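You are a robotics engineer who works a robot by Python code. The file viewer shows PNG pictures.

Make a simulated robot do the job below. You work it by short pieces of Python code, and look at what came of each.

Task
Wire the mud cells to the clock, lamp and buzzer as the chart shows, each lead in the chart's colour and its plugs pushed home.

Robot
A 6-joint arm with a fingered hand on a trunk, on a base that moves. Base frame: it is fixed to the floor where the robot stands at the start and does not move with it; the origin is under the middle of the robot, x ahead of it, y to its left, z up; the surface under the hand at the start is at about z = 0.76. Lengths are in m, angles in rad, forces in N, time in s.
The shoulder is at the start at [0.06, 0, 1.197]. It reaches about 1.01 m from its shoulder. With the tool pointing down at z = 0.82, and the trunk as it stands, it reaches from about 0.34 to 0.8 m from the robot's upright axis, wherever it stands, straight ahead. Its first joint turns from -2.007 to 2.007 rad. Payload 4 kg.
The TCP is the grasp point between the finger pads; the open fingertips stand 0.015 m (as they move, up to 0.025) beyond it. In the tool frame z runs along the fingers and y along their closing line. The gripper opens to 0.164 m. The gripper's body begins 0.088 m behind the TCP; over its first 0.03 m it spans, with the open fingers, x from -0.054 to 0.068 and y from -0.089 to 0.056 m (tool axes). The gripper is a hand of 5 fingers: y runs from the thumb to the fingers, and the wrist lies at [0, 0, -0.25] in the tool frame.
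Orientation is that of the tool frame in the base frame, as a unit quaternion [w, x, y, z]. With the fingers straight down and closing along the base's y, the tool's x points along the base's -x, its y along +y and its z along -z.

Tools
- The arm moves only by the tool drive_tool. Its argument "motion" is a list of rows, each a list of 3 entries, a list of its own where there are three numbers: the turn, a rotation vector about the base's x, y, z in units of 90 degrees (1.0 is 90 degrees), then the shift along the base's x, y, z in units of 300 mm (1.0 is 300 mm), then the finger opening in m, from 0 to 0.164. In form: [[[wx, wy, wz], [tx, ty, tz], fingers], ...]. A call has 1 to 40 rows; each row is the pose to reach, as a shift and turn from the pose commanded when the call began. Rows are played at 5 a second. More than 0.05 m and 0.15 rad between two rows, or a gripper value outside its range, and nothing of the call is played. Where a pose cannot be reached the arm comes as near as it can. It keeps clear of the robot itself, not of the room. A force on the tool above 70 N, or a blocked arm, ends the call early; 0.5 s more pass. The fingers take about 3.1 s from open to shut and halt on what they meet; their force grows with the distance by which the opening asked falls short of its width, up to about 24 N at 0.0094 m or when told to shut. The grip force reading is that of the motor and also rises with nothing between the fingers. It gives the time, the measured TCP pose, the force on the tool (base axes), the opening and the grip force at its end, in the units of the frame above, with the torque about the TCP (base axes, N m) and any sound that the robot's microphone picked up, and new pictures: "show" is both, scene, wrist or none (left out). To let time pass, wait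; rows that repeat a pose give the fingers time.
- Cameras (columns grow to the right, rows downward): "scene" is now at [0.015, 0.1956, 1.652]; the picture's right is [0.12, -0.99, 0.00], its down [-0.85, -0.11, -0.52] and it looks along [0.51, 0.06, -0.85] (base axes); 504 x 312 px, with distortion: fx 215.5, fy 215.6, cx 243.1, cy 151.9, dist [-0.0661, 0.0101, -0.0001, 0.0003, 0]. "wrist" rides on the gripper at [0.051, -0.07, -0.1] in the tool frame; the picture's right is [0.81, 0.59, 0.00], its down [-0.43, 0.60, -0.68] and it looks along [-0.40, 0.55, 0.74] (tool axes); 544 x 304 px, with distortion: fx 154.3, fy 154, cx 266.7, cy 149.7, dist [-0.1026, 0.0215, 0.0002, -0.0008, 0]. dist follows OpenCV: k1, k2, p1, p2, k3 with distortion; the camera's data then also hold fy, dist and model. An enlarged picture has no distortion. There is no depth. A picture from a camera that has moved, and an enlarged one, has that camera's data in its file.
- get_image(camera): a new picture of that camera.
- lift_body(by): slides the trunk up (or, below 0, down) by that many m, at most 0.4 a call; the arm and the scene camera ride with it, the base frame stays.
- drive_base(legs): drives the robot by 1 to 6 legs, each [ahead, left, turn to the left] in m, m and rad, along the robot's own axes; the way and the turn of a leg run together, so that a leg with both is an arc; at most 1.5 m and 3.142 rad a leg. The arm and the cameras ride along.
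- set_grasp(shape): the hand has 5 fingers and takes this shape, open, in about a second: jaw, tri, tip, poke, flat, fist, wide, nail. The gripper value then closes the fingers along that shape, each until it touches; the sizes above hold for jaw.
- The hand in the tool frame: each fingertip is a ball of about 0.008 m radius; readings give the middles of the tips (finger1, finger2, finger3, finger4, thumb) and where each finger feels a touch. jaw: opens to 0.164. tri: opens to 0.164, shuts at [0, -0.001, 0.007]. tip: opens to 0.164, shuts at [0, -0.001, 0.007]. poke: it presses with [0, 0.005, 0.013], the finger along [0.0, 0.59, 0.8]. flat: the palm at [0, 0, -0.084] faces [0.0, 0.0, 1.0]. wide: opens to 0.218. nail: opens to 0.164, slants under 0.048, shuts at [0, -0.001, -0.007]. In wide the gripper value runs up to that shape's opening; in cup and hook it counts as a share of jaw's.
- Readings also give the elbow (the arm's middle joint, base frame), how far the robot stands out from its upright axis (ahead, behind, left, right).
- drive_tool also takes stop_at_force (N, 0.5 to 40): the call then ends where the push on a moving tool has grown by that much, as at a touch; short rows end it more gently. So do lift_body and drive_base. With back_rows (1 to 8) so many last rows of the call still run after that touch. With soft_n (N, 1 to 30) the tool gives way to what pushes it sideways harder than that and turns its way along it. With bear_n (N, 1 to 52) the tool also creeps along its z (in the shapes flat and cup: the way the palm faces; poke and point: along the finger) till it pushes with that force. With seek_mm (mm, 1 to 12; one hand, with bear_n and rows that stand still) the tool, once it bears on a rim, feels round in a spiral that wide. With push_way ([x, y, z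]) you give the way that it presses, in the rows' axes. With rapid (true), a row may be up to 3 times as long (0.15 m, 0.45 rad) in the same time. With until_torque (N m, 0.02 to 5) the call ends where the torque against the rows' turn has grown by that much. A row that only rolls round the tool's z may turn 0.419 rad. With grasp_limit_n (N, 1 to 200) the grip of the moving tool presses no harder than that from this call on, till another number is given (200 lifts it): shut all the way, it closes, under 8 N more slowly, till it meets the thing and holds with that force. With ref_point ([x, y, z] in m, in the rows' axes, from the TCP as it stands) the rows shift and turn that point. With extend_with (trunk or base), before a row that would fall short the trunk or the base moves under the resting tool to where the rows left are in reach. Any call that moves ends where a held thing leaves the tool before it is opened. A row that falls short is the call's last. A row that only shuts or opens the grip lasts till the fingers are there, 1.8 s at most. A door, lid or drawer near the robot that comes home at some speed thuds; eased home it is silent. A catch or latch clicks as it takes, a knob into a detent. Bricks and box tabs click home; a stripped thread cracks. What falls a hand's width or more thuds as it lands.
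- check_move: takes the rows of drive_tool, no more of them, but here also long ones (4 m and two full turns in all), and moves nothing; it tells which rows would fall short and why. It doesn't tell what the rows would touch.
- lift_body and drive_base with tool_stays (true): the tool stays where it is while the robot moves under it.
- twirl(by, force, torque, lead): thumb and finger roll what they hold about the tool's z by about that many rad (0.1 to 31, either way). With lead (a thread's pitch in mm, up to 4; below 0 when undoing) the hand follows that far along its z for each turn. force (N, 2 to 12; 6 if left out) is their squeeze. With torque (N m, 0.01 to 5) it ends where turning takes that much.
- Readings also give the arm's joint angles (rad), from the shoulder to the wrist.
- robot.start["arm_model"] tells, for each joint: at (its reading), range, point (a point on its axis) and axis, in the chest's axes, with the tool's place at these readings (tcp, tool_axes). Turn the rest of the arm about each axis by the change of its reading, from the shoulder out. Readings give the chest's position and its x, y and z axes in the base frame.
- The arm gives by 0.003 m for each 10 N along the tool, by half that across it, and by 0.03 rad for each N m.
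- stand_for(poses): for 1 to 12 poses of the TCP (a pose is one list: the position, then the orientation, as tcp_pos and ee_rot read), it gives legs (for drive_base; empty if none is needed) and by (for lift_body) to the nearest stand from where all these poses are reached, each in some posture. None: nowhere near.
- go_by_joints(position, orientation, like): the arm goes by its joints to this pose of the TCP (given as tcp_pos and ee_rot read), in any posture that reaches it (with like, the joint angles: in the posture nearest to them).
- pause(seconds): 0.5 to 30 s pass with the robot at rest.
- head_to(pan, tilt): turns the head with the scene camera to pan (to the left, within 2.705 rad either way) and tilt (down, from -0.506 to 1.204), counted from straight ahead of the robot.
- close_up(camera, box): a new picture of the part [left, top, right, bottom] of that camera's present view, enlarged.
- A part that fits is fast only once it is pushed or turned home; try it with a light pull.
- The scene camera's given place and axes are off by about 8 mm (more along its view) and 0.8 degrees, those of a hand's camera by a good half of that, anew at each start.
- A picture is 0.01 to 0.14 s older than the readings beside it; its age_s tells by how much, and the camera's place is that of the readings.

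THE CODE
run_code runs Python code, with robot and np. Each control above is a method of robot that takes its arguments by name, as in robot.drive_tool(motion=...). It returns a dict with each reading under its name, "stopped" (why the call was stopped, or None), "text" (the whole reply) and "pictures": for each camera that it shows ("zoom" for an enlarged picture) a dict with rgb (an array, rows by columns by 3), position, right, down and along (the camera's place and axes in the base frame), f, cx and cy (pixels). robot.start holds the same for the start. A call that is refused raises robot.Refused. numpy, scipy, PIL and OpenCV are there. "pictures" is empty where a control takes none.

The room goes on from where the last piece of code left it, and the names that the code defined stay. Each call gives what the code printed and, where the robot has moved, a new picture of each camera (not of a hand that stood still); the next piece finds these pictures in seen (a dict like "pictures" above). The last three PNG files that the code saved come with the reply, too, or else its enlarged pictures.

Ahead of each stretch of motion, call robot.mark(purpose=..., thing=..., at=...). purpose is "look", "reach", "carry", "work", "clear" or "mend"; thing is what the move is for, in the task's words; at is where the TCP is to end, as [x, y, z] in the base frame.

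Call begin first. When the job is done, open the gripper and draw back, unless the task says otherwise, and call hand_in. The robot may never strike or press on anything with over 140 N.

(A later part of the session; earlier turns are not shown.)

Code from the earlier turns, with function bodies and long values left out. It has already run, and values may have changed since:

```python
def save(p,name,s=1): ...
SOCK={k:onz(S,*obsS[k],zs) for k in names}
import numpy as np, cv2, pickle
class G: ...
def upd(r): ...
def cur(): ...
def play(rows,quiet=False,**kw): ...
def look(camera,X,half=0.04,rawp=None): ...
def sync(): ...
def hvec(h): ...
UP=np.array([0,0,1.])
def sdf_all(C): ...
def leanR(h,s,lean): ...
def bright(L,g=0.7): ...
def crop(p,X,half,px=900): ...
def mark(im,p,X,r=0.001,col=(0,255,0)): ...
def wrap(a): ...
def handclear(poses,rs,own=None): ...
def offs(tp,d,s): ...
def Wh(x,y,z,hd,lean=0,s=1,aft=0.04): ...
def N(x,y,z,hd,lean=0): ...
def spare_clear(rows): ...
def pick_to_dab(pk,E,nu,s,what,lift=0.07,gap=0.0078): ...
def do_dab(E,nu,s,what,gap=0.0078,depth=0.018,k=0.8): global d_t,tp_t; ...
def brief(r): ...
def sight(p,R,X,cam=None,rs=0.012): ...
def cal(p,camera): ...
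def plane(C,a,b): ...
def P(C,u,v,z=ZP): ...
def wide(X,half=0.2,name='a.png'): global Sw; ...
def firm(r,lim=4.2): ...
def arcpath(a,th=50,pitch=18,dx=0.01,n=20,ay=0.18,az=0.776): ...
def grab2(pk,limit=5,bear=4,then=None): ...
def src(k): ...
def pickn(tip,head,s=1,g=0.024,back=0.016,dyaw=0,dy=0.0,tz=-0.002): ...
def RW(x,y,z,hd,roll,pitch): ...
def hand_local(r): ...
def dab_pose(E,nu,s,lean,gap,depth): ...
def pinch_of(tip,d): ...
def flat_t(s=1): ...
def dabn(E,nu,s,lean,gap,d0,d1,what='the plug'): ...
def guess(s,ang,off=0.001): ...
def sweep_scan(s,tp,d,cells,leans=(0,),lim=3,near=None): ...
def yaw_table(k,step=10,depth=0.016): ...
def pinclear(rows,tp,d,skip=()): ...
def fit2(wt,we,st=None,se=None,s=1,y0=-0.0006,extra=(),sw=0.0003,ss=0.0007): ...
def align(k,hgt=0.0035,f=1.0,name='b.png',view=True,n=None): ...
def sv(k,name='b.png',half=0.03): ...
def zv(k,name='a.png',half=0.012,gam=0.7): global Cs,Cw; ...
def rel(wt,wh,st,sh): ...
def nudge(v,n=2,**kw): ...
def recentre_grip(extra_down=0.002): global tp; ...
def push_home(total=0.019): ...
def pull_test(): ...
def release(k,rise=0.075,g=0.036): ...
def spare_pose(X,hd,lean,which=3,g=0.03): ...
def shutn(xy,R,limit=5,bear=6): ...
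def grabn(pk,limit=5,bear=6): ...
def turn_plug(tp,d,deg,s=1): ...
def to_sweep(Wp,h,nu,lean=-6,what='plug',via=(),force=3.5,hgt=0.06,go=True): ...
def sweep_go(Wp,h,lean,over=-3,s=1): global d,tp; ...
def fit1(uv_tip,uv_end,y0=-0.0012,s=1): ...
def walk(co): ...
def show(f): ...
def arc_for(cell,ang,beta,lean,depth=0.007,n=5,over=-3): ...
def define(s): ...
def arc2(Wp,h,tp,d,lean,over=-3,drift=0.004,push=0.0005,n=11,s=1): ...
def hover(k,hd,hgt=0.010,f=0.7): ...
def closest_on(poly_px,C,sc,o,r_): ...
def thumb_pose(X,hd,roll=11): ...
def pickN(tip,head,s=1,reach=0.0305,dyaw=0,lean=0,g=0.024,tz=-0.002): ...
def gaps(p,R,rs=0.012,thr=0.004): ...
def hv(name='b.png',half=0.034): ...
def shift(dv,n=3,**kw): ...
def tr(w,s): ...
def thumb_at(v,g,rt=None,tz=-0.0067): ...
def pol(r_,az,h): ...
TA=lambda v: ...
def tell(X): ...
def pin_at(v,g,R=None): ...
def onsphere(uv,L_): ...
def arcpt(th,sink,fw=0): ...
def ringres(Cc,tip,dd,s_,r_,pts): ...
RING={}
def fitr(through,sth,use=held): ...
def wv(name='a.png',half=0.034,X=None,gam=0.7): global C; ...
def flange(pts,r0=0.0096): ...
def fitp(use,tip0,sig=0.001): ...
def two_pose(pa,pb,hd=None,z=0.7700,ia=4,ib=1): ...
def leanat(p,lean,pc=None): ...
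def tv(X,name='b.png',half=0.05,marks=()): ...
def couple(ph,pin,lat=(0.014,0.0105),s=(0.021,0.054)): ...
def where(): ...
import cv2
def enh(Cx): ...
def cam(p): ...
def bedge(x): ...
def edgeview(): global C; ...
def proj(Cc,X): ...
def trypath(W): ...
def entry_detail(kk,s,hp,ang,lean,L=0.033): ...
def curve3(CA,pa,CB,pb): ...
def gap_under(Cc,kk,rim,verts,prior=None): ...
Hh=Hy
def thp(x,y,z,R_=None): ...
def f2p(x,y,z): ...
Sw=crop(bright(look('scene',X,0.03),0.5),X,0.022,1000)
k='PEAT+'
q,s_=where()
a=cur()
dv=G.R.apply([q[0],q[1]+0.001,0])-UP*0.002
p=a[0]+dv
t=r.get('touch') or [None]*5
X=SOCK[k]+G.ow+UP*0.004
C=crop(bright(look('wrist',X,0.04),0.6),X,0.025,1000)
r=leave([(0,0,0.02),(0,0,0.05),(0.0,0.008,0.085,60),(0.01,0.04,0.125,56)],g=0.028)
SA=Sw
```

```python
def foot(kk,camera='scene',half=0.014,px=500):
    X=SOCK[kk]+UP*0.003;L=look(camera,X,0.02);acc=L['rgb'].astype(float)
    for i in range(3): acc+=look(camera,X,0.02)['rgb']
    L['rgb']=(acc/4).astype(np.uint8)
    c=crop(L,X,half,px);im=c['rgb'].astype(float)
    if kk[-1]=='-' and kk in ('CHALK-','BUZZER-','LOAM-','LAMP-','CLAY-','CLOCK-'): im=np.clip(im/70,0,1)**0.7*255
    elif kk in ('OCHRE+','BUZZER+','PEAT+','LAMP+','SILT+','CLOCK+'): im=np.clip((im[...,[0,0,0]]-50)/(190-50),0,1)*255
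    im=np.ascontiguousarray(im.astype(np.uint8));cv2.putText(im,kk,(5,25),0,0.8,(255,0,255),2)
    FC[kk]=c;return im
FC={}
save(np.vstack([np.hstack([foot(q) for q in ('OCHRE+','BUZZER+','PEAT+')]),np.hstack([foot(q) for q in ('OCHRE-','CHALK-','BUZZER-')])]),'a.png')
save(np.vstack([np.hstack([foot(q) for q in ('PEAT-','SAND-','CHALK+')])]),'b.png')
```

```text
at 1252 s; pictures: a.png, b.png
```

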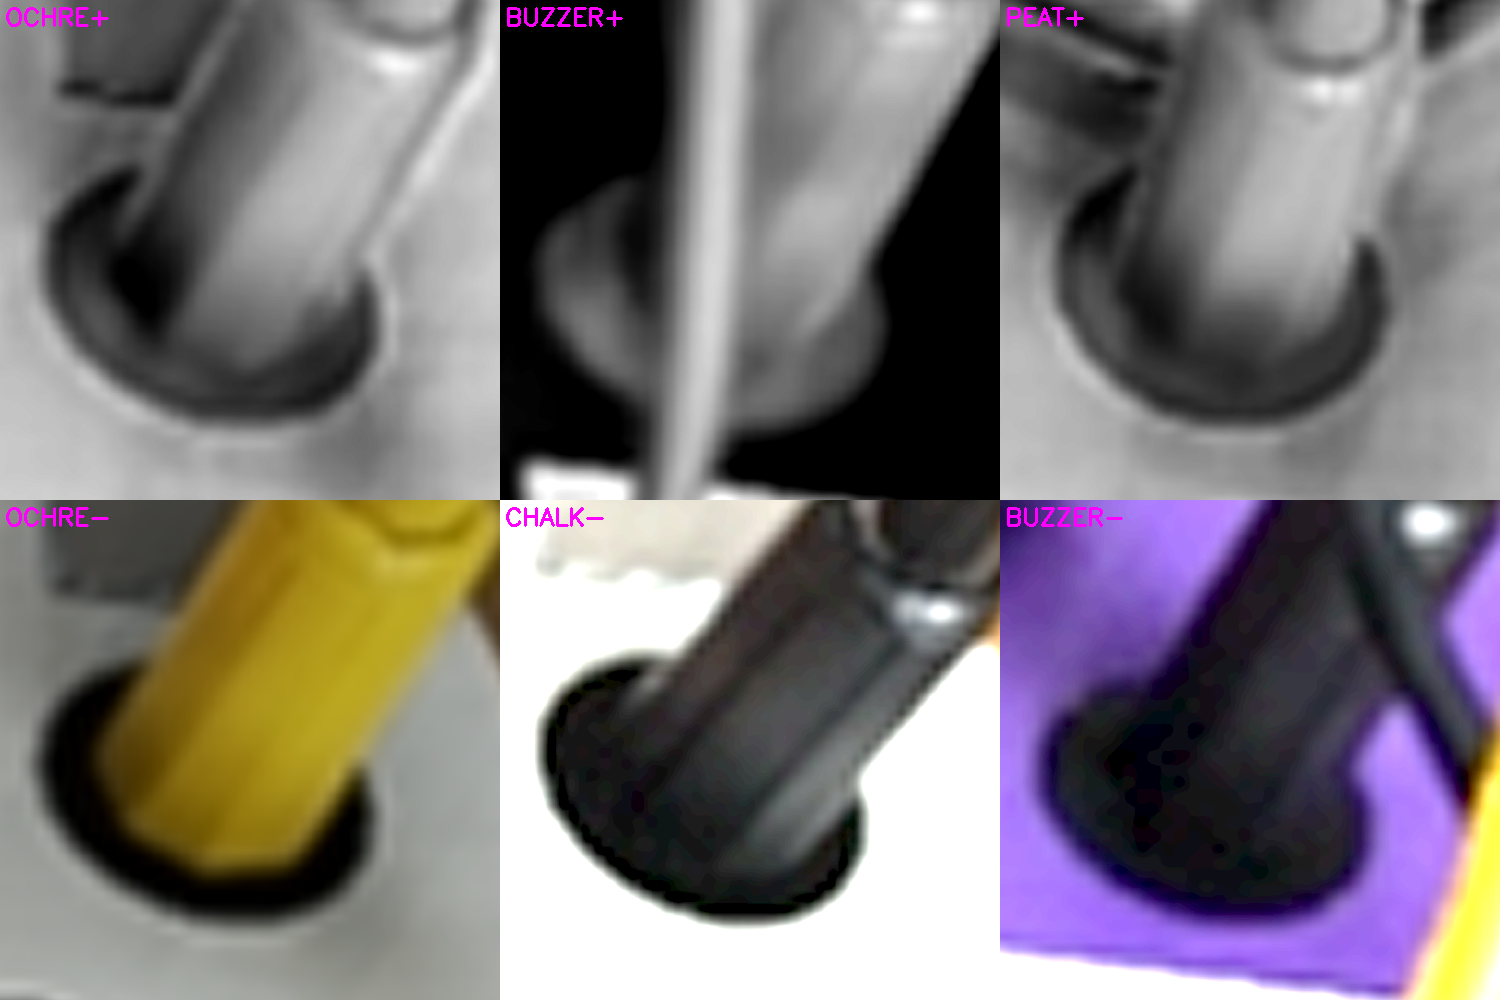

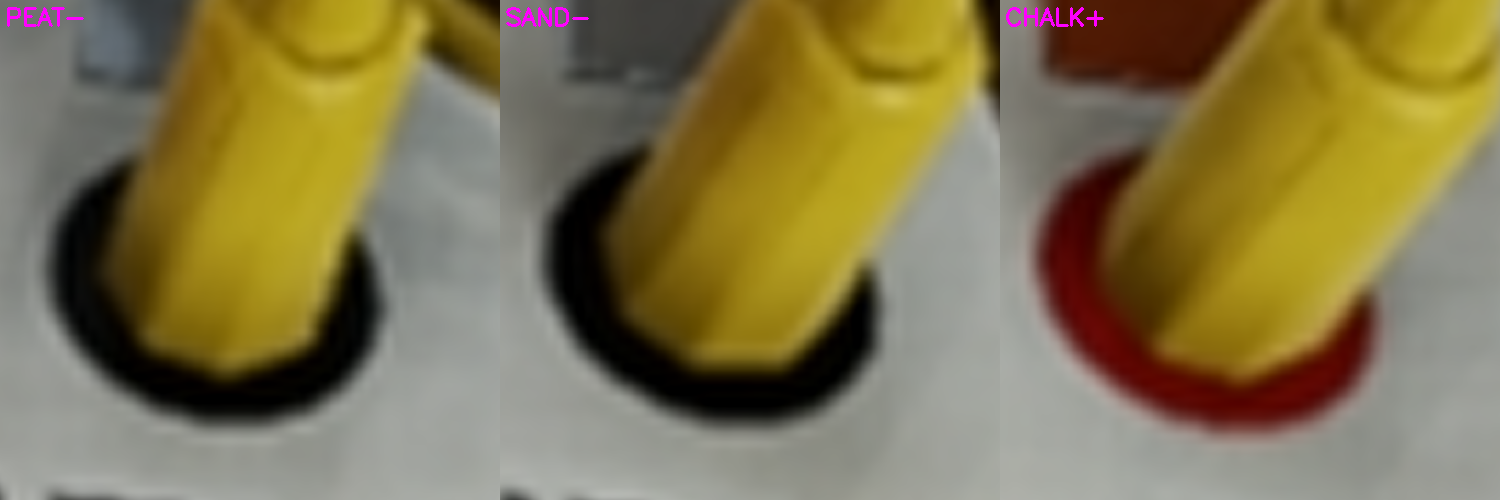

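```python
print(RING)
from scipy.ndimage import map_coordinates, gaussian_filter
def seatview(kk,camera='scene',px=600,half=0.021,mode=None):
    X=SOCK[kk]+UP*0.018;L=look(camera,X,0.025);acc=L['rgb'].astype(float)
    for i in range(3): acc+=look(camera,X,0.025)['rgb']
    L['rgb']=(acc/4).astype(np.uint8);c=crop(L,X,half,px);im=c['rgb'].astype(float)
    g=gaussian_filter(im,(2,2,0));v=c['position']-SOCK[kk];az=np.degrees(np.arctan2(v[1],v[0]))
    def ring(H,r,span=95,n=30): return np.array([proj(c,H+r*hvec(az+t)) for t in np.linspace(-span,span,n)])
    best=None
    for dx in np.arange(-3,3.01,0.2):
        for dy in np.arange(-3,3.01,0.2):
            H=SOCK[kk]+np.array([dx,dy,0])/1000;a_=ring(H,0.0088,n=14);b_=ring(H,0.0098,n=14)
            s=sum(np.abs(map_coordinates(g[...,i],[a_[:,1],a_[:,0]],order=1)-map_coordinates(g[...,i],[b_[:,1],b_[:,0]],order=1)).sum() for i in range(3))
            if best is None or s>best[0]: best=(s,H)
    H=best[1]
    if mode=='k': im=np.clip(im/80,0,1)**0.7*255
    im=np.ascontiguousarray(im.astype(np.uint8))
    for q in ring(H,0.0093): cv2.circle(im,(int(q[0]),int(q[1])),1,(0,255,0),-1)
    for nm in ('bot','bb','be'):
        s_,r_=RING[nm]
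        for q in ring(H+UP*(s_-RING['bot'][0]),r_,span=80,n=9): cv2.circle(im,(int(q[0]),int(q[1])),2,(0,255,255),-1)
    cv2.putText(im,kk+' %.1f px/mm'%np.linalg.norm(proj(c,H+UP*0.03)-proj(c,H+UP*0.029)),(5,25),0,0.8,(255,0,255),2);return im
save(np.vstack([np.hstack([seatview(q) for q in ('OCHRE+','BUZZER+','PEAT+')]),np.hstack([seatview('OCHRE-'),seatview('CHALK-',mode='k'),seatview('BUZZER-',mode='k')])]),'a.png')
```

```text
{'bot': array([0.019 , 0.0065]), 'sh': array([0.0433, 0.0061]), 'bb': array([0.0456, 0.0042]), 'be': array([0.0555, 0.0025])}
at 1252 s; pictures: a.png
```

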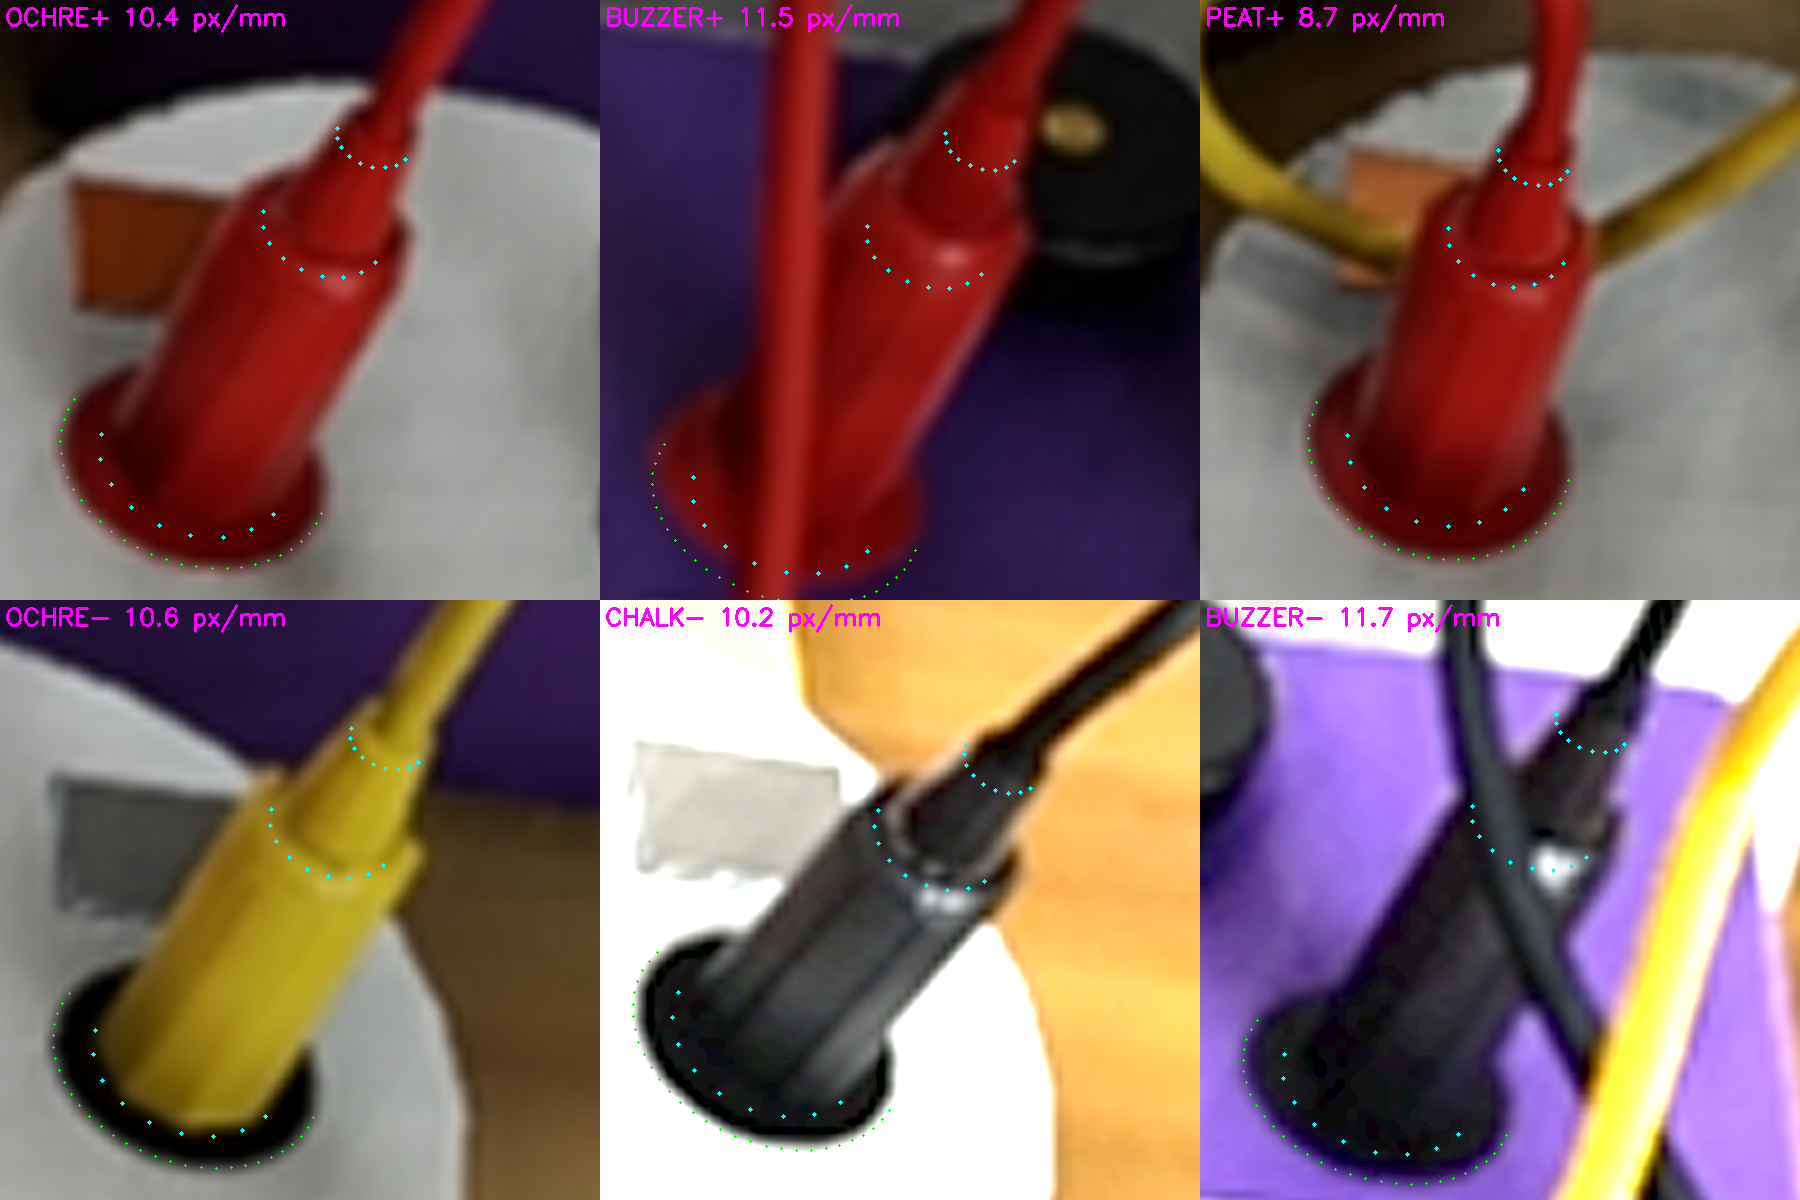

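```python
T=P(SA,300,368,0.7665);E_=P(SA,362,450,0.7665);print(T,E_,np.linalg.norm(T-E_),np.degrees(np.arctan2(*(T-E_)[[1,0]])))
k='LAMP+';print(SOCK[k],G.done)
for s in (1,-1):
    for ln in (8,12,16):
        entry_scan(k,s,range(-180,180,4),46,ln)
end_scan(list(range(-84,-56,4))+list(range(60,120,4)),(0,6))
show(sdf_all)
```

```text
[0.7112 0.5129 0.7665] [0.6681 0.4806 0.7665] 0.05382236764498628 36.840700092617084
[0.6937 0.2467 0.821 ] ['LOAM-', 'LAMP-', 'SAND+', 'SAND-', 'LOAM+', 'OCHRE+', 'BUZZER+', 'OCHRE-', 'CHALK+', 'CHALK-', 'BUZZER-', 'PEAT+', 'PEAT-']
LAMP+ s 1 lean 8 ang 46 | -128: 2(chart/spare3) see -5 | -124: 4(LAMP/spare0) see -6 | -120: 4(BUZZER/spare0) see -6 | -116: 4(BUZZER/spare0) see -6 | -112: 3(BUZZER/spare0) see -7 | -108: 3(BUZZER/spare0) see -6 | -104: 4(BUZZER/spare0) see -7 | -100: 3(LAMP/spare0) see -7 | -96: 2(LAMP/spare0) see -5 | -72: 3(LAMP/spare0) see -2 | -68: 3(pLAMP-/fin1) see -2 | 96: 2(CLOCK/spare0) see 10 | 100: 2(pLAMP-/tip4) see 5
LAMP+ s 1 lean 12 ang 46 | -68: 3(pLAMP-/fin1) see -2 | 100: 2(CLAY/spare0) see 7
LAMP+ s 1 lean 16 ang 46 | 
LAMP+ s -1 lean 8 ang 46 | -120: 1(pLAMP-/fin2) see 17 | -116: 4(pLAMP-/fin2) see 16 | -112: 6(pLAMP-/fin2) see 12 | -108: 6(LAMPtop/fin2) see 9 | -104: 5(LAMPtop/fin2) see 5 | -100: 2(LAMP/spare3) see 1 | -88: 2(LAMP/spare3) see -9 | -84: 4(LAMP/spare3) see -8 | -80: 4(BUZZER/spare3) see -7 | -76: 3(BUZZER/spare3) see -7 | -72: 3(BUZZER/spare3) see -6 | -68: 4(BUZZER/spare3) see -7 | -64: 4(BUZZER/spare3) see -7 | -60: 4(LAMP/spare3) see -7 | -56: 3(LAMP/spare3) see -7 | -52: 2(LAMP/spare3) see -5 | 72: 2(pLAMP-/tip4) see -7
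LAMP+ s -1 lean 12 ang 46 | -116: 4(pLAMP-/fin2) see 12 | -112: 4(OCHRE/spare3) see 8 | -108: 5(OCHRE/spare3) see 5 | -104: 4(LAMP/spare3) see 1 | 64: 2(pLAMP-/tip4) see -4 | 68: 3(pLAMP-/tip4) see -4
LAMP+ s -1 lean 16 ang 46 | -116: 3(OCHRE/spare3) see 8 | -112: 3(OCHRE/spare3) see 5 | -108: 4(OCHRE/spare3) see 1 | -104: 3(LAMPtop/fin2) see -2 | 64: 1(chart/spare3) see -2 | 68: 5(pLAMP-/tip4) see -3
-84/+0: -3(CLOCK,spare3) | -84/+6: 6(LAMP,spare0) | -80/+0: -3(CLOCK,spare3) | -80/+6: 3(LAMP,spare0) | -76/+0: -3(CLOCK,spare3) | -76/+6: 2(LAMP,spare0) | -72/+0: -3(CLOCK,spare3) | -72/+6: 4(LAMP,spare0) | -68/+0: -3(CLOCK,spare3) | -68/+6: 3(plug LAMP-,fin1) | -64/+0: -3(CLOCK,spare3) | -64/+6: 1(plug LAMP-,fin1) | -60/+0: -3(CLOCK,spare3) | -60/+6: -2(plug LAMP-,fin1) | 60/+0: -3(CLOCK,spare0) | 60/+6: -12(CLOCK,spare0) | 64/+0: -3(CLOCK,spare0) | 64/+6: -12(CLOCK,spare0) | 68/+0: -3(CLOCK,spare0) | 68/+6: -12(CLOCK,spare0) | 72/+0: -3(CLOCK,spare0) | 72/+6: -12(CLOCK,spare0) | 76/+0: -3(CLOCK,spare0) | 76/+6: -12(CLOCK,spare0) | 80/+0: -3(CLOCK,spare0) | 80/+6: -12(CLOCK,spare0) | 84/+0: -3(CLOCK,spare0) | 84/+6: -12(CLOCK,spare0) | 88/+0: -3(CLOCK,spare0) | 88/+6: -12(CLOCK,spare0) | 92/+0: -2(CLOCK,spare0) | 92/+6: -6(CLOCK,spare0) | 96/+0: -0(LAMPtop,fin2) | 96/+6: -1(CLOCK,spare0) | 100/+0: 0(LAMPtop,fin2) | 100/+6: 2(LAMPtop,fin2) | 104/+0: 1(LAMPtop,fin2) | 104/+6: 3(LAMPtop,fin2) | 108/+0: -1(CLAY,spare0) | 108/+6: -1(CLAY,spare0) | 112/+0: -4(CLAY,spare0) | 112/+6: -5(CLAY,spare0) | 116/+0: -4(CLAY,spare0) | 116/+6: -7(CLAY,spare0)
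def sdf_all (Cq) : D=_sdf0(Cq); L28: for ('BUZZER', 'LAMP', 'CLOCK'); n_=it; D[n_]=boxsdf(Cq,(mid(n_)+np.array((0.0062, 0.0003, 0))),0.0385,0.0495,0.8197); >L28; L134: c=(mid('LAMP')+np.array((0.031, -0.0015, 0))); D['LAMPtop']=np.minimum(cylsdf(Cq,c,0.008,0.8245),cylsdf(Cq,c,0.0035,0.834)); return D
at 1252 s; pictures: none, as the robot has not moved
```

```python
for yb in (0.228,0.30,0.36):
    cm=np.array([0.031,yb+0.192,1.50]);print('--- base y',yb)
    entry_scan('LAMP+',1,range(-76,-60,2),46,9,cam_=cm)
    for kk in ('CLAY-','CLOCK-','CLAY+','SILT-','CLOCK+','SILT+'):
        entry_scan(kk,1,range(40,140,15),46,12,cam_=cm)
pc=np.array([0,-0.001,G.tz])
for hd,ln in ((-70,9),(-71,6)):
    R=leanR(hd,1,ln)
    for th,dz in ((55,-0.002),(83,-0.0046),(89,-0.0165)):
        th=np.radians(th);p=SOCK['LAMP+']+UP*dz+0.033*(-np.cos(th)*hvec(hd)+np.sin(th)*UP)-R.apply(pc)
        G.spare='now';print(hd,ln,gaps(p,R,rs=0.012,thr=0.02))
```

```text
--- base y 0.228
LAMP+ s 1 lean 9 ang 46 | -72: 2(LAMP/spare0) see -2 | -70: 4(LAMP/spare0) see -2 | -68: 3(pLAMP-/fin1) see -2 | -66: 2(pLAMP-/fin1) see -2
CLAY- s 1 lean 12 ang 46 | 55: 2(pLOAM+/fin2) see -4 | 70: 12(pLOAM+/fin2) see -7 | 85: 13(CLAY/tip1) see 5
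CLOCK- s 1 lean 12 ang 46 | 55: 2(CLOCK/spare0) see -7 | 70: 3(CLOCK/spare0) see -8 | 100: 4(CLOCK/spare0) see 16 | 115: 14(CLOCK/tip1) see -3 | 130: 12(CLAY/spare0) see -1
CLAY+ s 1 lean 12 ang 46 | 70: 13(CLAY/tip1) see -7 | 85: 13(CLAY/tip1) see 1
SILT- s 1 lean 12 ang 46 | 55: 2(pPEAT+/fin2) see -1 | 70: 12(pPEAT+/fin2) see -6 | 85: 13(SILT/tip1) see -1 | 115: 2(pPEAT-/spare3) see -5 | 130: 13(SILT/tip1) see -3
CLOCK+ s 1 lean 12 ang 46 | 40: 14(CLOCK/tip1) see -6 | 55: 14(CLOCK/tip1) see -7 | 70: 14(CLOCK/tip1) see -8 | 85: 14(CLOCK/tip1) see 0 | 100: 14(CLOCK/tip1) see 13 | 115: 14(CLOCK/tip1) see 1 | 130: 14(CLOCK/tip1) see -5
SILT+ s 1 lean 12 ang 46 | 40: 13(SILT/tip1) see -5 | 55: 13(SILT/tip1) see -3 | 70: 13(SILT/tip1) see -2 | 85: 13(SILT/tip1) see -5 | 115: 2(pPEAT+/spare3) see 1 | 130: 13(SILT/tip1) see -7
--- base y 0.3
LAMP+ s 1 lean 9 ang 46 | -72: 2(LAMP/spare0) see -2 | -70: 4(LAMP/spare0) see -4 | -68: 3(pLAMP-/fin1) see -6 | -66: 2(pLAMP-/fin1) see -8
CLAY- s 1 lean 12 ang 46 | 55: 2(pLOAM+/fin2) see -5 | 70: 12(pLOAM+/fin2) see -2 | 85: 13(CLAY/tip1) see 11
CLOCK- s 1 lean 12 ang 46 | 55: 2(CLOCK/spare0) see -9 | 70: 3(CLOCK/spare0) see -5 | 100: 4(CLOCK/spare0) see 10 | 115: 14(CLOCK/tip1) see -6 | 130: 12(CLAY/spare0) see 8
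CLAY+ s 1 lean 12 ang 46 | 70: 13(CLAY/tip1) see -5 | 85: 13(CLAY/tip1) see 8
SILT- s 1 lean 12 ang 46 | 55: 2(pPEAT+/fin2) see -1 | 70: 12(pPEAT+/fin2) see -6 | 85: 13(SILT/tip1) see 6 | 115: 2(pPEAT-/spare3) see -10 | 130: 13(SILT/tip1) see 6
CLOCK+ s 1 lean 12 ang 46 | 40: 14(CLOCK/tip1) see -6 | 55: 14(CLOCK/tip1) see -7 | 70: 14(CLOCK/tip1) see -8 | 85: 14(CLOCK/tip1) see 5 | 100: 14(CLOCK/tip1) see 15 | 115: 14(CLOCK/tip1) see -5 | 130: 14(CLOCK/tip1) see 4
SILT+ s 1 lean 12 ang 46 | 40: 13(SILT/tip1) see -4 | 55: 13(SILT/tip1) see -1 | 70: 13(SILT/tip1) see -8 | 85: 13(SILT/tip1) see 2 | 115: 2(pPEAT+/spare3) see -9 | 130: 13(SILT/tip1) see 1
--- base y 0.36
LAMP+ s 1 lean 9 ang 46 | -72: 2(LAMP/spare0) see -6 | -70: 4(LAMP/spare0) see -8 | -68: 3(pLAMP-/fin1) see -8 | -66: 2(pLAMP-/fin1) see -8
CLAY- s 1 lean 12 ang 46 | 55: 2(pLOAM+/fin2) see -8 | 70: 12(pLOAM+/fin2) see 3 | 85: 13(CLAY/tip1) see 14
CLOCK- s 1 lean 12 ang 46 | 55: 2(CLOCK/spare0) see -8 | 70: 3(CLOCK/spare0) see -1 | 100: 4(CLOCK/spare0) see 4 | 115: 14(CLOCK/tip1) see -3 | 130: 12(CLAY/spare0) see 6
CLAY+ s 1 lean 12 ang 46 | 70: 13(CLAY/tip1) see 0 | 85: 13(CLAY/tip1) see 13
SILT- s 1 lean 12 ang 46 | 55: 2(pPEAT+/fin2) see -6 | 70: 12(pPEAT+/fin2) see 0 | 85: 13(SILT/tip1) see 12 | 115: 2(pPEAT-/spare3) see -6 | 130: 13(SILT/tip1) see 0
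CLOCK+ s 1 lean 12 ang 46 | 40: 14(CLOCK/tip1) see -7 | 55: 14(CLOCK/tip1) see -8 | 70: 14(CLOCK/tip1) see -4 | 85: 14(CLOCK/tip1) see 10 | 100: 14(CLOCK/tip1) see 8 | 115: 14(CLOCK/tip1) see -5 | 130: 14(CLOCK/tip1) see 9
SILT+ s 1 lean 12 ang 46 | 40: 13(SILT/tip1) see -3 | 55: 13(SILT/tip1) see -3 | 70: 13(SILT/tip1) see -4 | 85: 13(SILT/tip1) see 9 | 115: 2(pPEAT+/spare3) see -10 | 130: 13(SILT/tip1) see 4
-70 9 LAMP/spare0 4.0,LAMP/fin1 19.7,LAMP/tip1 16.7,LAMP/tip2 19.1,LAMP/tip4 17.9,chart/spare0 18.5,plug L/fin1 17.8
-70 9 LAMP/spare0 10.7,LAMP/tip1 19.8,chart/spare0 15.2,plug L/fin1 6.9,plug L/tip1 9.3
-70 9 CLOCK/spare3 18.1,LAMP/spare0 10.8,LAMP/fin1 11.2,LAMP/tip1 8.1,LAMP/fin2 17.0,LAMP/tip2 10.5,LAMP/fin4 14.1,LAMP/tip4 9.3,LAMPto/fin4 19.5,LAMPto/tip4 18.0,chart/spare0 8.3,plug L/fin1 4.4,plug L/tip1 6.0
-71 6 LAMP/spare0 6.2,LAMP/tip1 17.1,LAMP/tip2 18.7,LAMP/tip4 17.9,plug L/fin1 19.0
-71 6 LAMP/spare0 13.0,chart/spare0 18.5,plug L/fin1 7.8,plug L/tip1 9.8
-71 6 CLOCK/spare3 13.1,LAMP/spare0 10.9,LAMP/fin1 12.2,LAMP/tip1 8.5,LAMP/fin2 16.1,LAMP/tip2 10.1,LAMP/fin4 14.1,LAMP/tip4 9.3,LAMPto/fin4 19.3,LAMPto/tip4 17.8,chart/spare0 11.6,plug L/fin1 5.1,plug L/tip1 6.6
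at 1252 s; pictures: none, as the robot has not moved
```

```python
for n in ['sync','upd','cal','joints','sight','dab3','rimview','grab4','lying','tv','pickN']:
    try: show(globals()[n])
    except Exception as ex: print(n,ex)
print(G.ow, G.scam, G.tz)
```

```text
def sync () : G.cpos=G.p.copy(); G.cRt=G.R; return

def upd (r) : if_false ('tcp_pos' in r)>L496; G.r=r; G.p=np.array(r['tcp_pos']); G.R=Rq(r['ee_rot']); G.q=np.array(r['joint angles'])[JI]; G.cp=np.array(r['chest position']); G.cR=Rot.from_matrix(np.array(r['chest axes']).T); G.tips=np.array(r['fingertips']); L496: return r

def cal (p, camera) : if_false (camera(==)'scene')>L66; return adj(p,G.xs); L66: G.mlog.append(np.r_[(totool(p['position']),G.R.inv().apply(p['along']),G.R.inv().apply(p['right']))]); q=dict(p); q['position']=tow(MNT); L474: for MAX.items(); U=it; k=U0; v=U1; q[k]=G.R.apply(v); >L474; L554: return adj(q,G.xw)

def joints (rows) : q=G.q.copy(); Q=[]; E=0; L74: for rows; U=it; p=U0; R=U1; g=U2; U=ik(p,R,q); q=U0; e=U1; Q.append(q); E=max(E,e); >L74; L174: Q=np.array(Q); return dict(err=round(E,4),step=np.abs(np.diff(np.r_[([G.q],Q)],axis=0)).max(0).round(2).tolist(),j6=(Q[(slice(None,None),4)].min().round(2),Q[(slice(None,None),4)].max().round(2)),j7=(Q[(slice(None,None),5)].min().round(2),Q[(slice(None,None),5)].max().round(2)),end=Q[-1].round(2).tolist())

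def sight (p, R, X, cam=None, rs=0.012) : if_not_none cam>L40; >L42; L40: L42: cam=cam; U=hand_spheres(p,R,rs); C=U0; Rr=U1; L=U2; u=unit((cam-X)); t=np.clip(((C-X)@u),0,1); d=(np.linalg.norm(((C-X)-(t[(slice(None,None),None)]*u)),axis=1)-Rr); i=d.argmin(); return (round((float(d[i])*1000)),L[i])

def dab3 (cell, nu, lean, ang=45, A=0.0205, r_=0.0048, dH=10, n=9, E=None, a0=0) : s=G.s; if_not_none E>L62; E=rim_edge(cell,nu); L62: E=((E-(hvec(nu)*0.0008))-(UP*0.0023)); H=(nu+(dH*s)); R=leanR(H,s,lean); pc=np.array([0,-0.001,G.tz]); out=[]; L330: for np.radians(np.linspace(((a0+lean)-7),(ang+lean),n)); th=it; c=((E+(hvec(H)*((A*np.cos(th))+(r_*np.sin(th)))))-(UP*((A*np.sin(th))-(r_*np.cos(th))))); out.append(((c-R.apply(pc)),R,0.0)); >L330; L658: return out

def rimview () : nu=G.dab['nu']; cell=G.dab['cell']; X=tow((tp-(d*0.03))); Lw=bright(look('wrist',X,0.05),0.7); C=crop(Lw,X,0.045,900); im=outline(C,tow(tp),G.R.apply(d)); if_false (cell in CELLS)>L502; L348: for (-45, -30, -15, 0, 15, 30, 45); x=it; mark(im,C,(((mid(cell)+G.ow)+(hvec((nu+x))*0.0385))-(UP*0.0015))); >L348; L498: L502: save(im,'b.png'); return

def grab4 (pk, limit=4.5, bear=6) : b=cmd([pk],rot=True)[0]; L44: for []; h_=it; if_true (h_(<)((G.cpos[2]-b[0][2])-0.002))>L122; >L44; L122: append up(b,h_); >L44; L148: h_=(0.022, 0.014, 0.008); rows=(?+[up(b,0.004),up(b,0.002)]); a=cur(); ang=(rows[0][1]*a[1].inv()).magnitude(); if_false (ang(>)0.1)>L690; n=int(np.ceil((ang/0.1))); sl=Slerp([0,1],Rot.concatenate([a[1],rows[0][1]])); L544: for []; u=it; append ((a[0]+((rows[0][0]-a[0])*np.array([u,u,(u*u)]))),sl(u),rows[0][2]); >L544; L674: u=np.linspace(0,1,(n+1))[1:-1]; rows=(?+rows); L690: r=play(rows,quiet=True); if_false r.get('touch')>L856; print('   touch on the way down',r['touch'],tow(G.tips[(1, 2, 4)])[(slice(None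,None),2)]); L856: if_false r.get('touch')>L1012; if_false (tow(G.tips[(1, 2, 4)])[(slice(None,None),2)].max()(>)0.7735)>L1012; return False; L1012: L1034: for range(2); i=it; G.cpos=np.r_[(b[0][:2],G.p[2])]; if_false (i(==)0)>L1244; >L1246; L1244: L1246: r=[(G.cpos,b[1],G.cg)]((4*2),bear_n=bear,quiet=True); tz=tow(G.tips[(1, 2, 4)])[(slice(None,None),2)]; print('   pressed',tz,r.get('mean force'),r.get('touch')); if_true (r['force'][2](>)(bear*0.7))>L1454; >L1034; L1454: play; >L1462; L1458: L1462: return shutn(b[0][:2],b[1],limit,bear); h_=?

def lying (wt, we, st=None, se=None, z=0.7664) : o={}; if_false wt>L62; append z; o['wt']=P(*[Cw]+wt,**); L62: if_false we>L118; append z; o['we']=P(*[Cw]+we,**); L118: if_false st>L192; o['st']=P(Cs,(st[0]-700),st[1],z); L192: if_false se>L266; o['se']=P(Cs,(se[0]-700),se[1],z); L266: L320: for {}; U=it; k_=U0; v=U1; MAP_ADD; >L320; L396: v.round(4).tolist(); v=k_; k_=~; print(o.items()); t=o.get('wt',o.get('st')); e=o.get('we',o.get('se')); if_false wt>L608; if_true we>L608; e=((o['se']+o['wt'])-o['st']); L608: if_false we>L670; if_true wt>L670; t=((o['st']+o['we'])-o['se']); L670: u=unit((t-e)); hd=float(np.degrees(np.arctan2(u[1],u[0]))); tip=(((t+e)/2)+((u*LPL)/2)); print('tip',tip.round(4),'head',round(hd,1),'length',np.linalg.norm((t-e)).round(4)); return (tip,hd); v=?; k_=?

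def tv (X, name='b.png', half=0.05, marks=()) : L134: for []; t=it; append np.r_[(t[:2],0.7664)]; >L134; L192: t=tow(G.tips)[(1, 2, 4)]; ?(pair_view,np.array(X,float),half=name,marks=(half+list(marks))); return; t=?

def pickN (tip, head, s=1, reach=0.0305, dyaw=0, lean=0, g=0.024, tz=-0.002) : R=leanR((head+dyaw),s,lean); c=(tip-(hvec(head)*reach)); c[2]=0.769; return ((c-R.apply([0,-0.0012,tz])),R,g)

[0.0001 0.0006 0.    ] [0.0312 0.4197 1.4999] -0.0078
at 1252 s; pictures: none, as the robot has not moved
```

```python
robot.mark(purpose='reach',thing='free plug of the red lead from PEAT+',at=[0.686,0.494,0.761])
r=upd(robot.drive_base(legs=[[0.0,0.12,0.0]]));sync();print(r['stopped']);print(r['text'][:900])
G.scam=np.array(r['pictures']['scene']['position']);print(G.scam)
wide([0.62,0.40,0.80],0.2,'a.png');SA=Sw
im=Sw['rgb'].copy()
for kk in ('SILT+','SILT-','CLAY+','CLAY-','CLOCK+','CLOCK-','PEAT+','LAMP+'): mark(im,Sw,SOCK[kk])
save(im,'a.png')
```

```text
None
clock: 1253.8
tcp_pos: [0.5071, 0.4293, 0.9567]
ee_rot: [0.001, 0.882, 0.471, 0.0]
force: [-0.6, 0.3, -0.2]
torque: [0.01, 0.01, 0.0]
finger_gap: 0.0279
finger_force: 0.2
shape: nail
fingertips: [[0.1116, -0.0364, -0.01], [0.0133, 0.0183, -0.0063], [-0.013, 0.018, -0.0066], [-0.1083, -0.0339, -0.0071], [-0.0004, -0.0218, -0.008]]
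joint angles: [-0.19, 0.108, 0.0, 2.028, -0.003, 1.007, 0.784]
elbow: [0.1479, 0.3583, 1.3913]
trunk travel left (down, up): [-0.573, 0.417]
robot x, y, heading: [0.0152, 0.3427, -0.0]
stands out: [0.568, 0.314, 0.31, 0.308]
chest position: [0.0148, 0.3467, 1.0446]
chest axes: [[1.0, -0.0001, -0.001], [0.0001, 1.0, -0.0013], [0.001, 0.0013, 1.0]]
head pan, tilt: [0.126, 1.025]
[0.0297 0.5416 1.4997]
at 1254 s; pictures: scene, wrist, a.png
```

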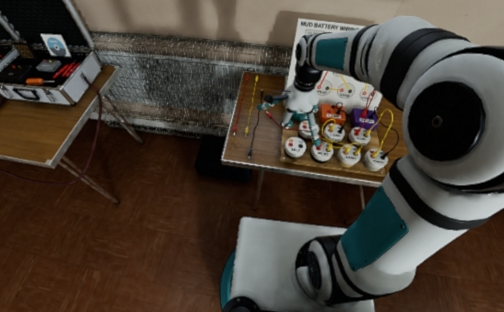

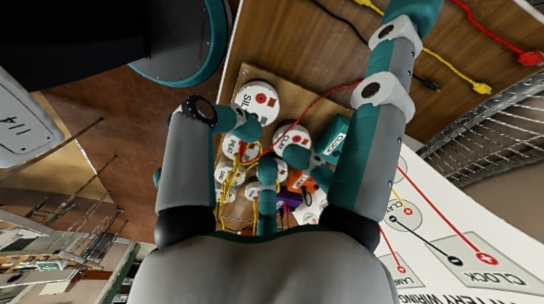

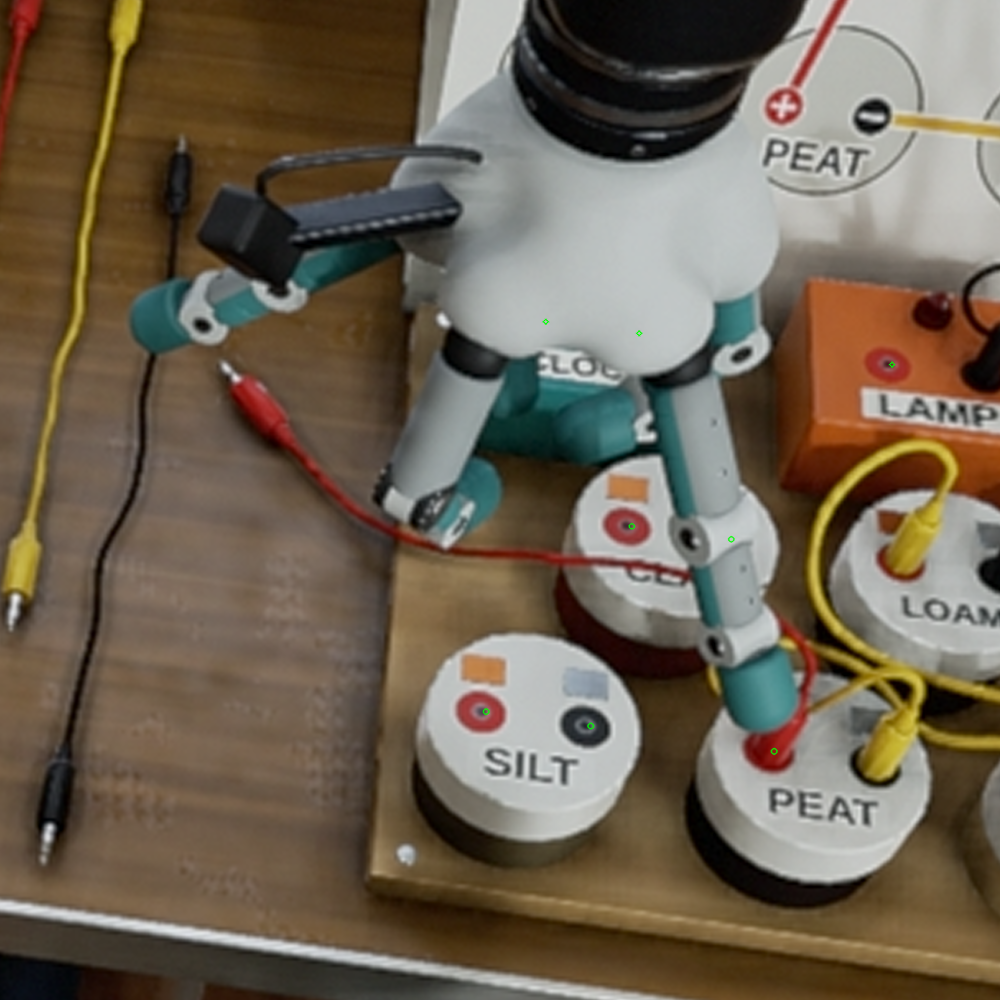

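```python
T=P(SA,223,364,0.7665);E_=P(SA,297,449,0.7665);print(T,E_,np.linalg.norm(T-E_),np.degrees(np.arctan2(*(T-E_)[[1,0]])))
for kk,q in (('SILT+',(481,712)),('SILT-',(585,726)),('CLAY+',(627,526)),('LAMP+',(886,365))): print(kk,((P(SA,*q,0.821)-SOCK[kk])*1000).round(1))
X=SOCK['SILT+'];C=crop(bright(look('wrist',X,0.04),0.8),X,0.03,600);im=C['rgb'].copy();mark(im,C,X);save(im,'a.png')
```

```text
[0.7091 0.5137 0.7665] [0.6651 0.4792 0.7665] 0.055953922146824986 38.07449361584124
SILT+ [-0.6  1.7 -0. ]
SILT- [-0.4  1.9 -0. ]
CLAY+ [-0.3  1.7 -0. ]
LAMP+ [-0.8  2.3 -0. ]
at 1254 s; pictures: a.png
```

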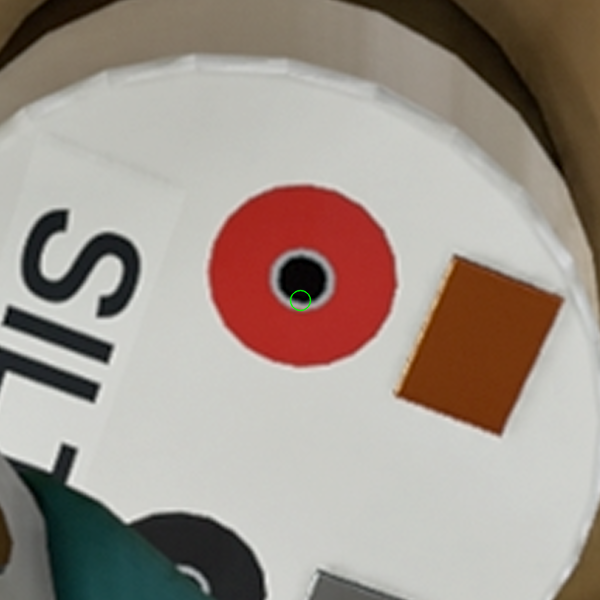

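```python
print(((P(C,303,278,0.821)-SOCK['SILT+'])*1000).round(1))
for kk in SOCK: SOCK[kk]=SOCK[kk]+np.array([-0.0005,0.0018,0])
G.ow=np.array([0.0,0.0002,0]);k='LAMP+'
r=approach((0.7095,0.5138,0.7665),38,[((0.60,0.475,0.93),42)],'free plug of the red lead from PEAT+',s=1,reach=0.031,dyaw=-10)
```

```text
[-0.4  2.2 -0. ]
12 0.0 [0.01, 0.08, 0.08, 0.0, 0.04, 0.08] (np.float64(0.9), np.float64(1.02)) (np.float64(0.81), np.float64(1.32)) [(5.8, 'CLOCK', 'fin2', 11), (16.0, 'table', 'tip1', 11), (18.4, 'board', 'fin2', 11), (39.6, 'chart', 'fin1', 11)] | at the pick: t/spare0 2.2,t/fin1 5.2,t/tip1 0.0,t/fin2 5.2,t/tip2 0.0,t/spare3 2.2,t/fin4 5.2,t/tip4 0.0,CLOCK/fin2 5.8
1256.7  tcp [0.6852, 0.4919, 0.7775] F [-1.0, 0.1, -0.4] gap 0.0257 0.1 touch None  j [-0.24, 0.83, 1.41, -0.0, 0.9, 1.32]
    off target mm [-0.4 -1.8  0.3] deg [-0.17  0.19  0.13]
at 1257 s; pictures: scene, wrist, b.png
```

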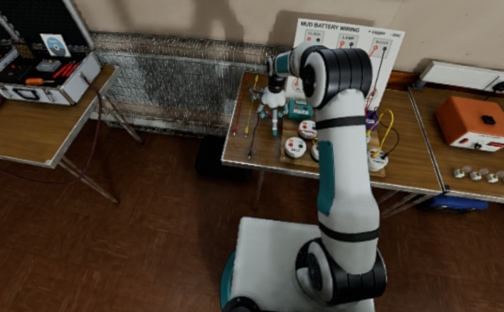

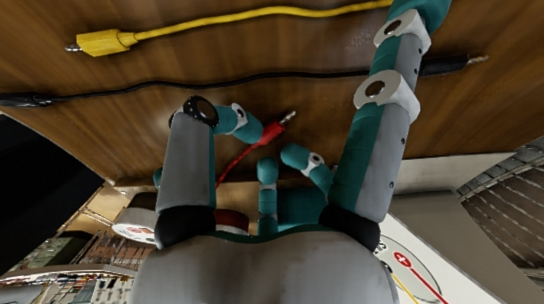

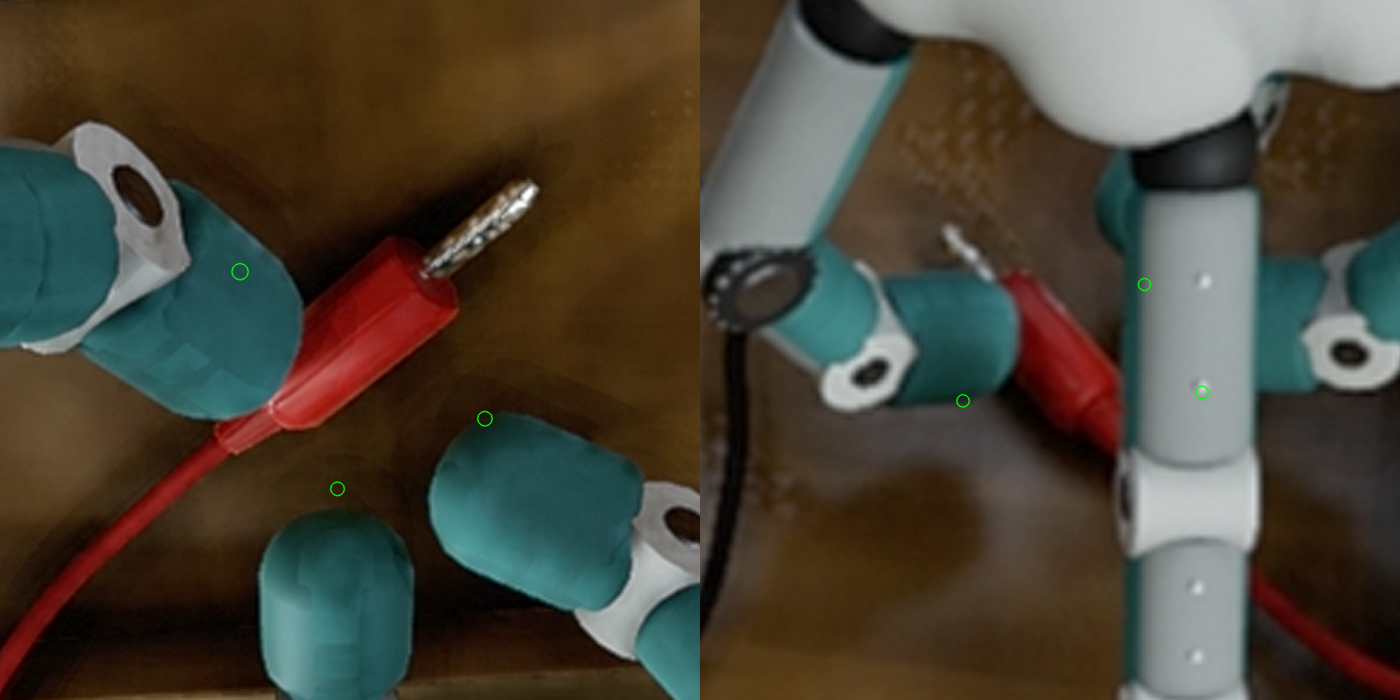

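```python
good=take((536,184),(226,440),(945,227),None,reach=0.031,dyaw=-8)
print(good,G.r['finger_gap'],G.r.get('touch'))
wv('a.png')
```

```text
{'wt': [0.7116, 0.5166, 0.7664], 'we': [0.6683, 0.4832, 0.7664], 'st': [0.7121, 0.5151, 0.7664]}
tip [0.7118 0.5168 0.7664] head 37.7 length 0.0546
   shift [  2.7   4.9 -16.3] turn 1.6
   pressed [0.7687 0.7688 0.7698] [-0.17, -0.03, 2.47] [None, [0.0123, 0.0165, -0.0003], [-0.0131, 0.0178, 0.0001], None, [-0.0001, -0.02, -0.0003]]
   shut 1260.3 gap 0.0114 4.7 z [0.7721 0.7672 0.7676 0.7714 0.7671] [None, [0.0079, 0.0082, -0.0015], [-0.0075, 0.0093, -0.0014], None, [0.0003, -0.0098, -0.0055]] [-0.12, -0.59, 4.94]
   eased 1261.6 gap 0.0122 force 4.8 [[0.0071, 0.0051, -0.0085], [-0.0074, 0.0053, -0.0075], [-0.0001, -0.0079, -0.0085]] GOOD
True 0.0122 [None, [0.0071, 0.0051, -0.0085], [-0.0074, 0.0053, -0.0075], None, [-0.0001, -0.0079, -0.0085]]
at 1262 s; pictures: scene, wrist, a.png
```

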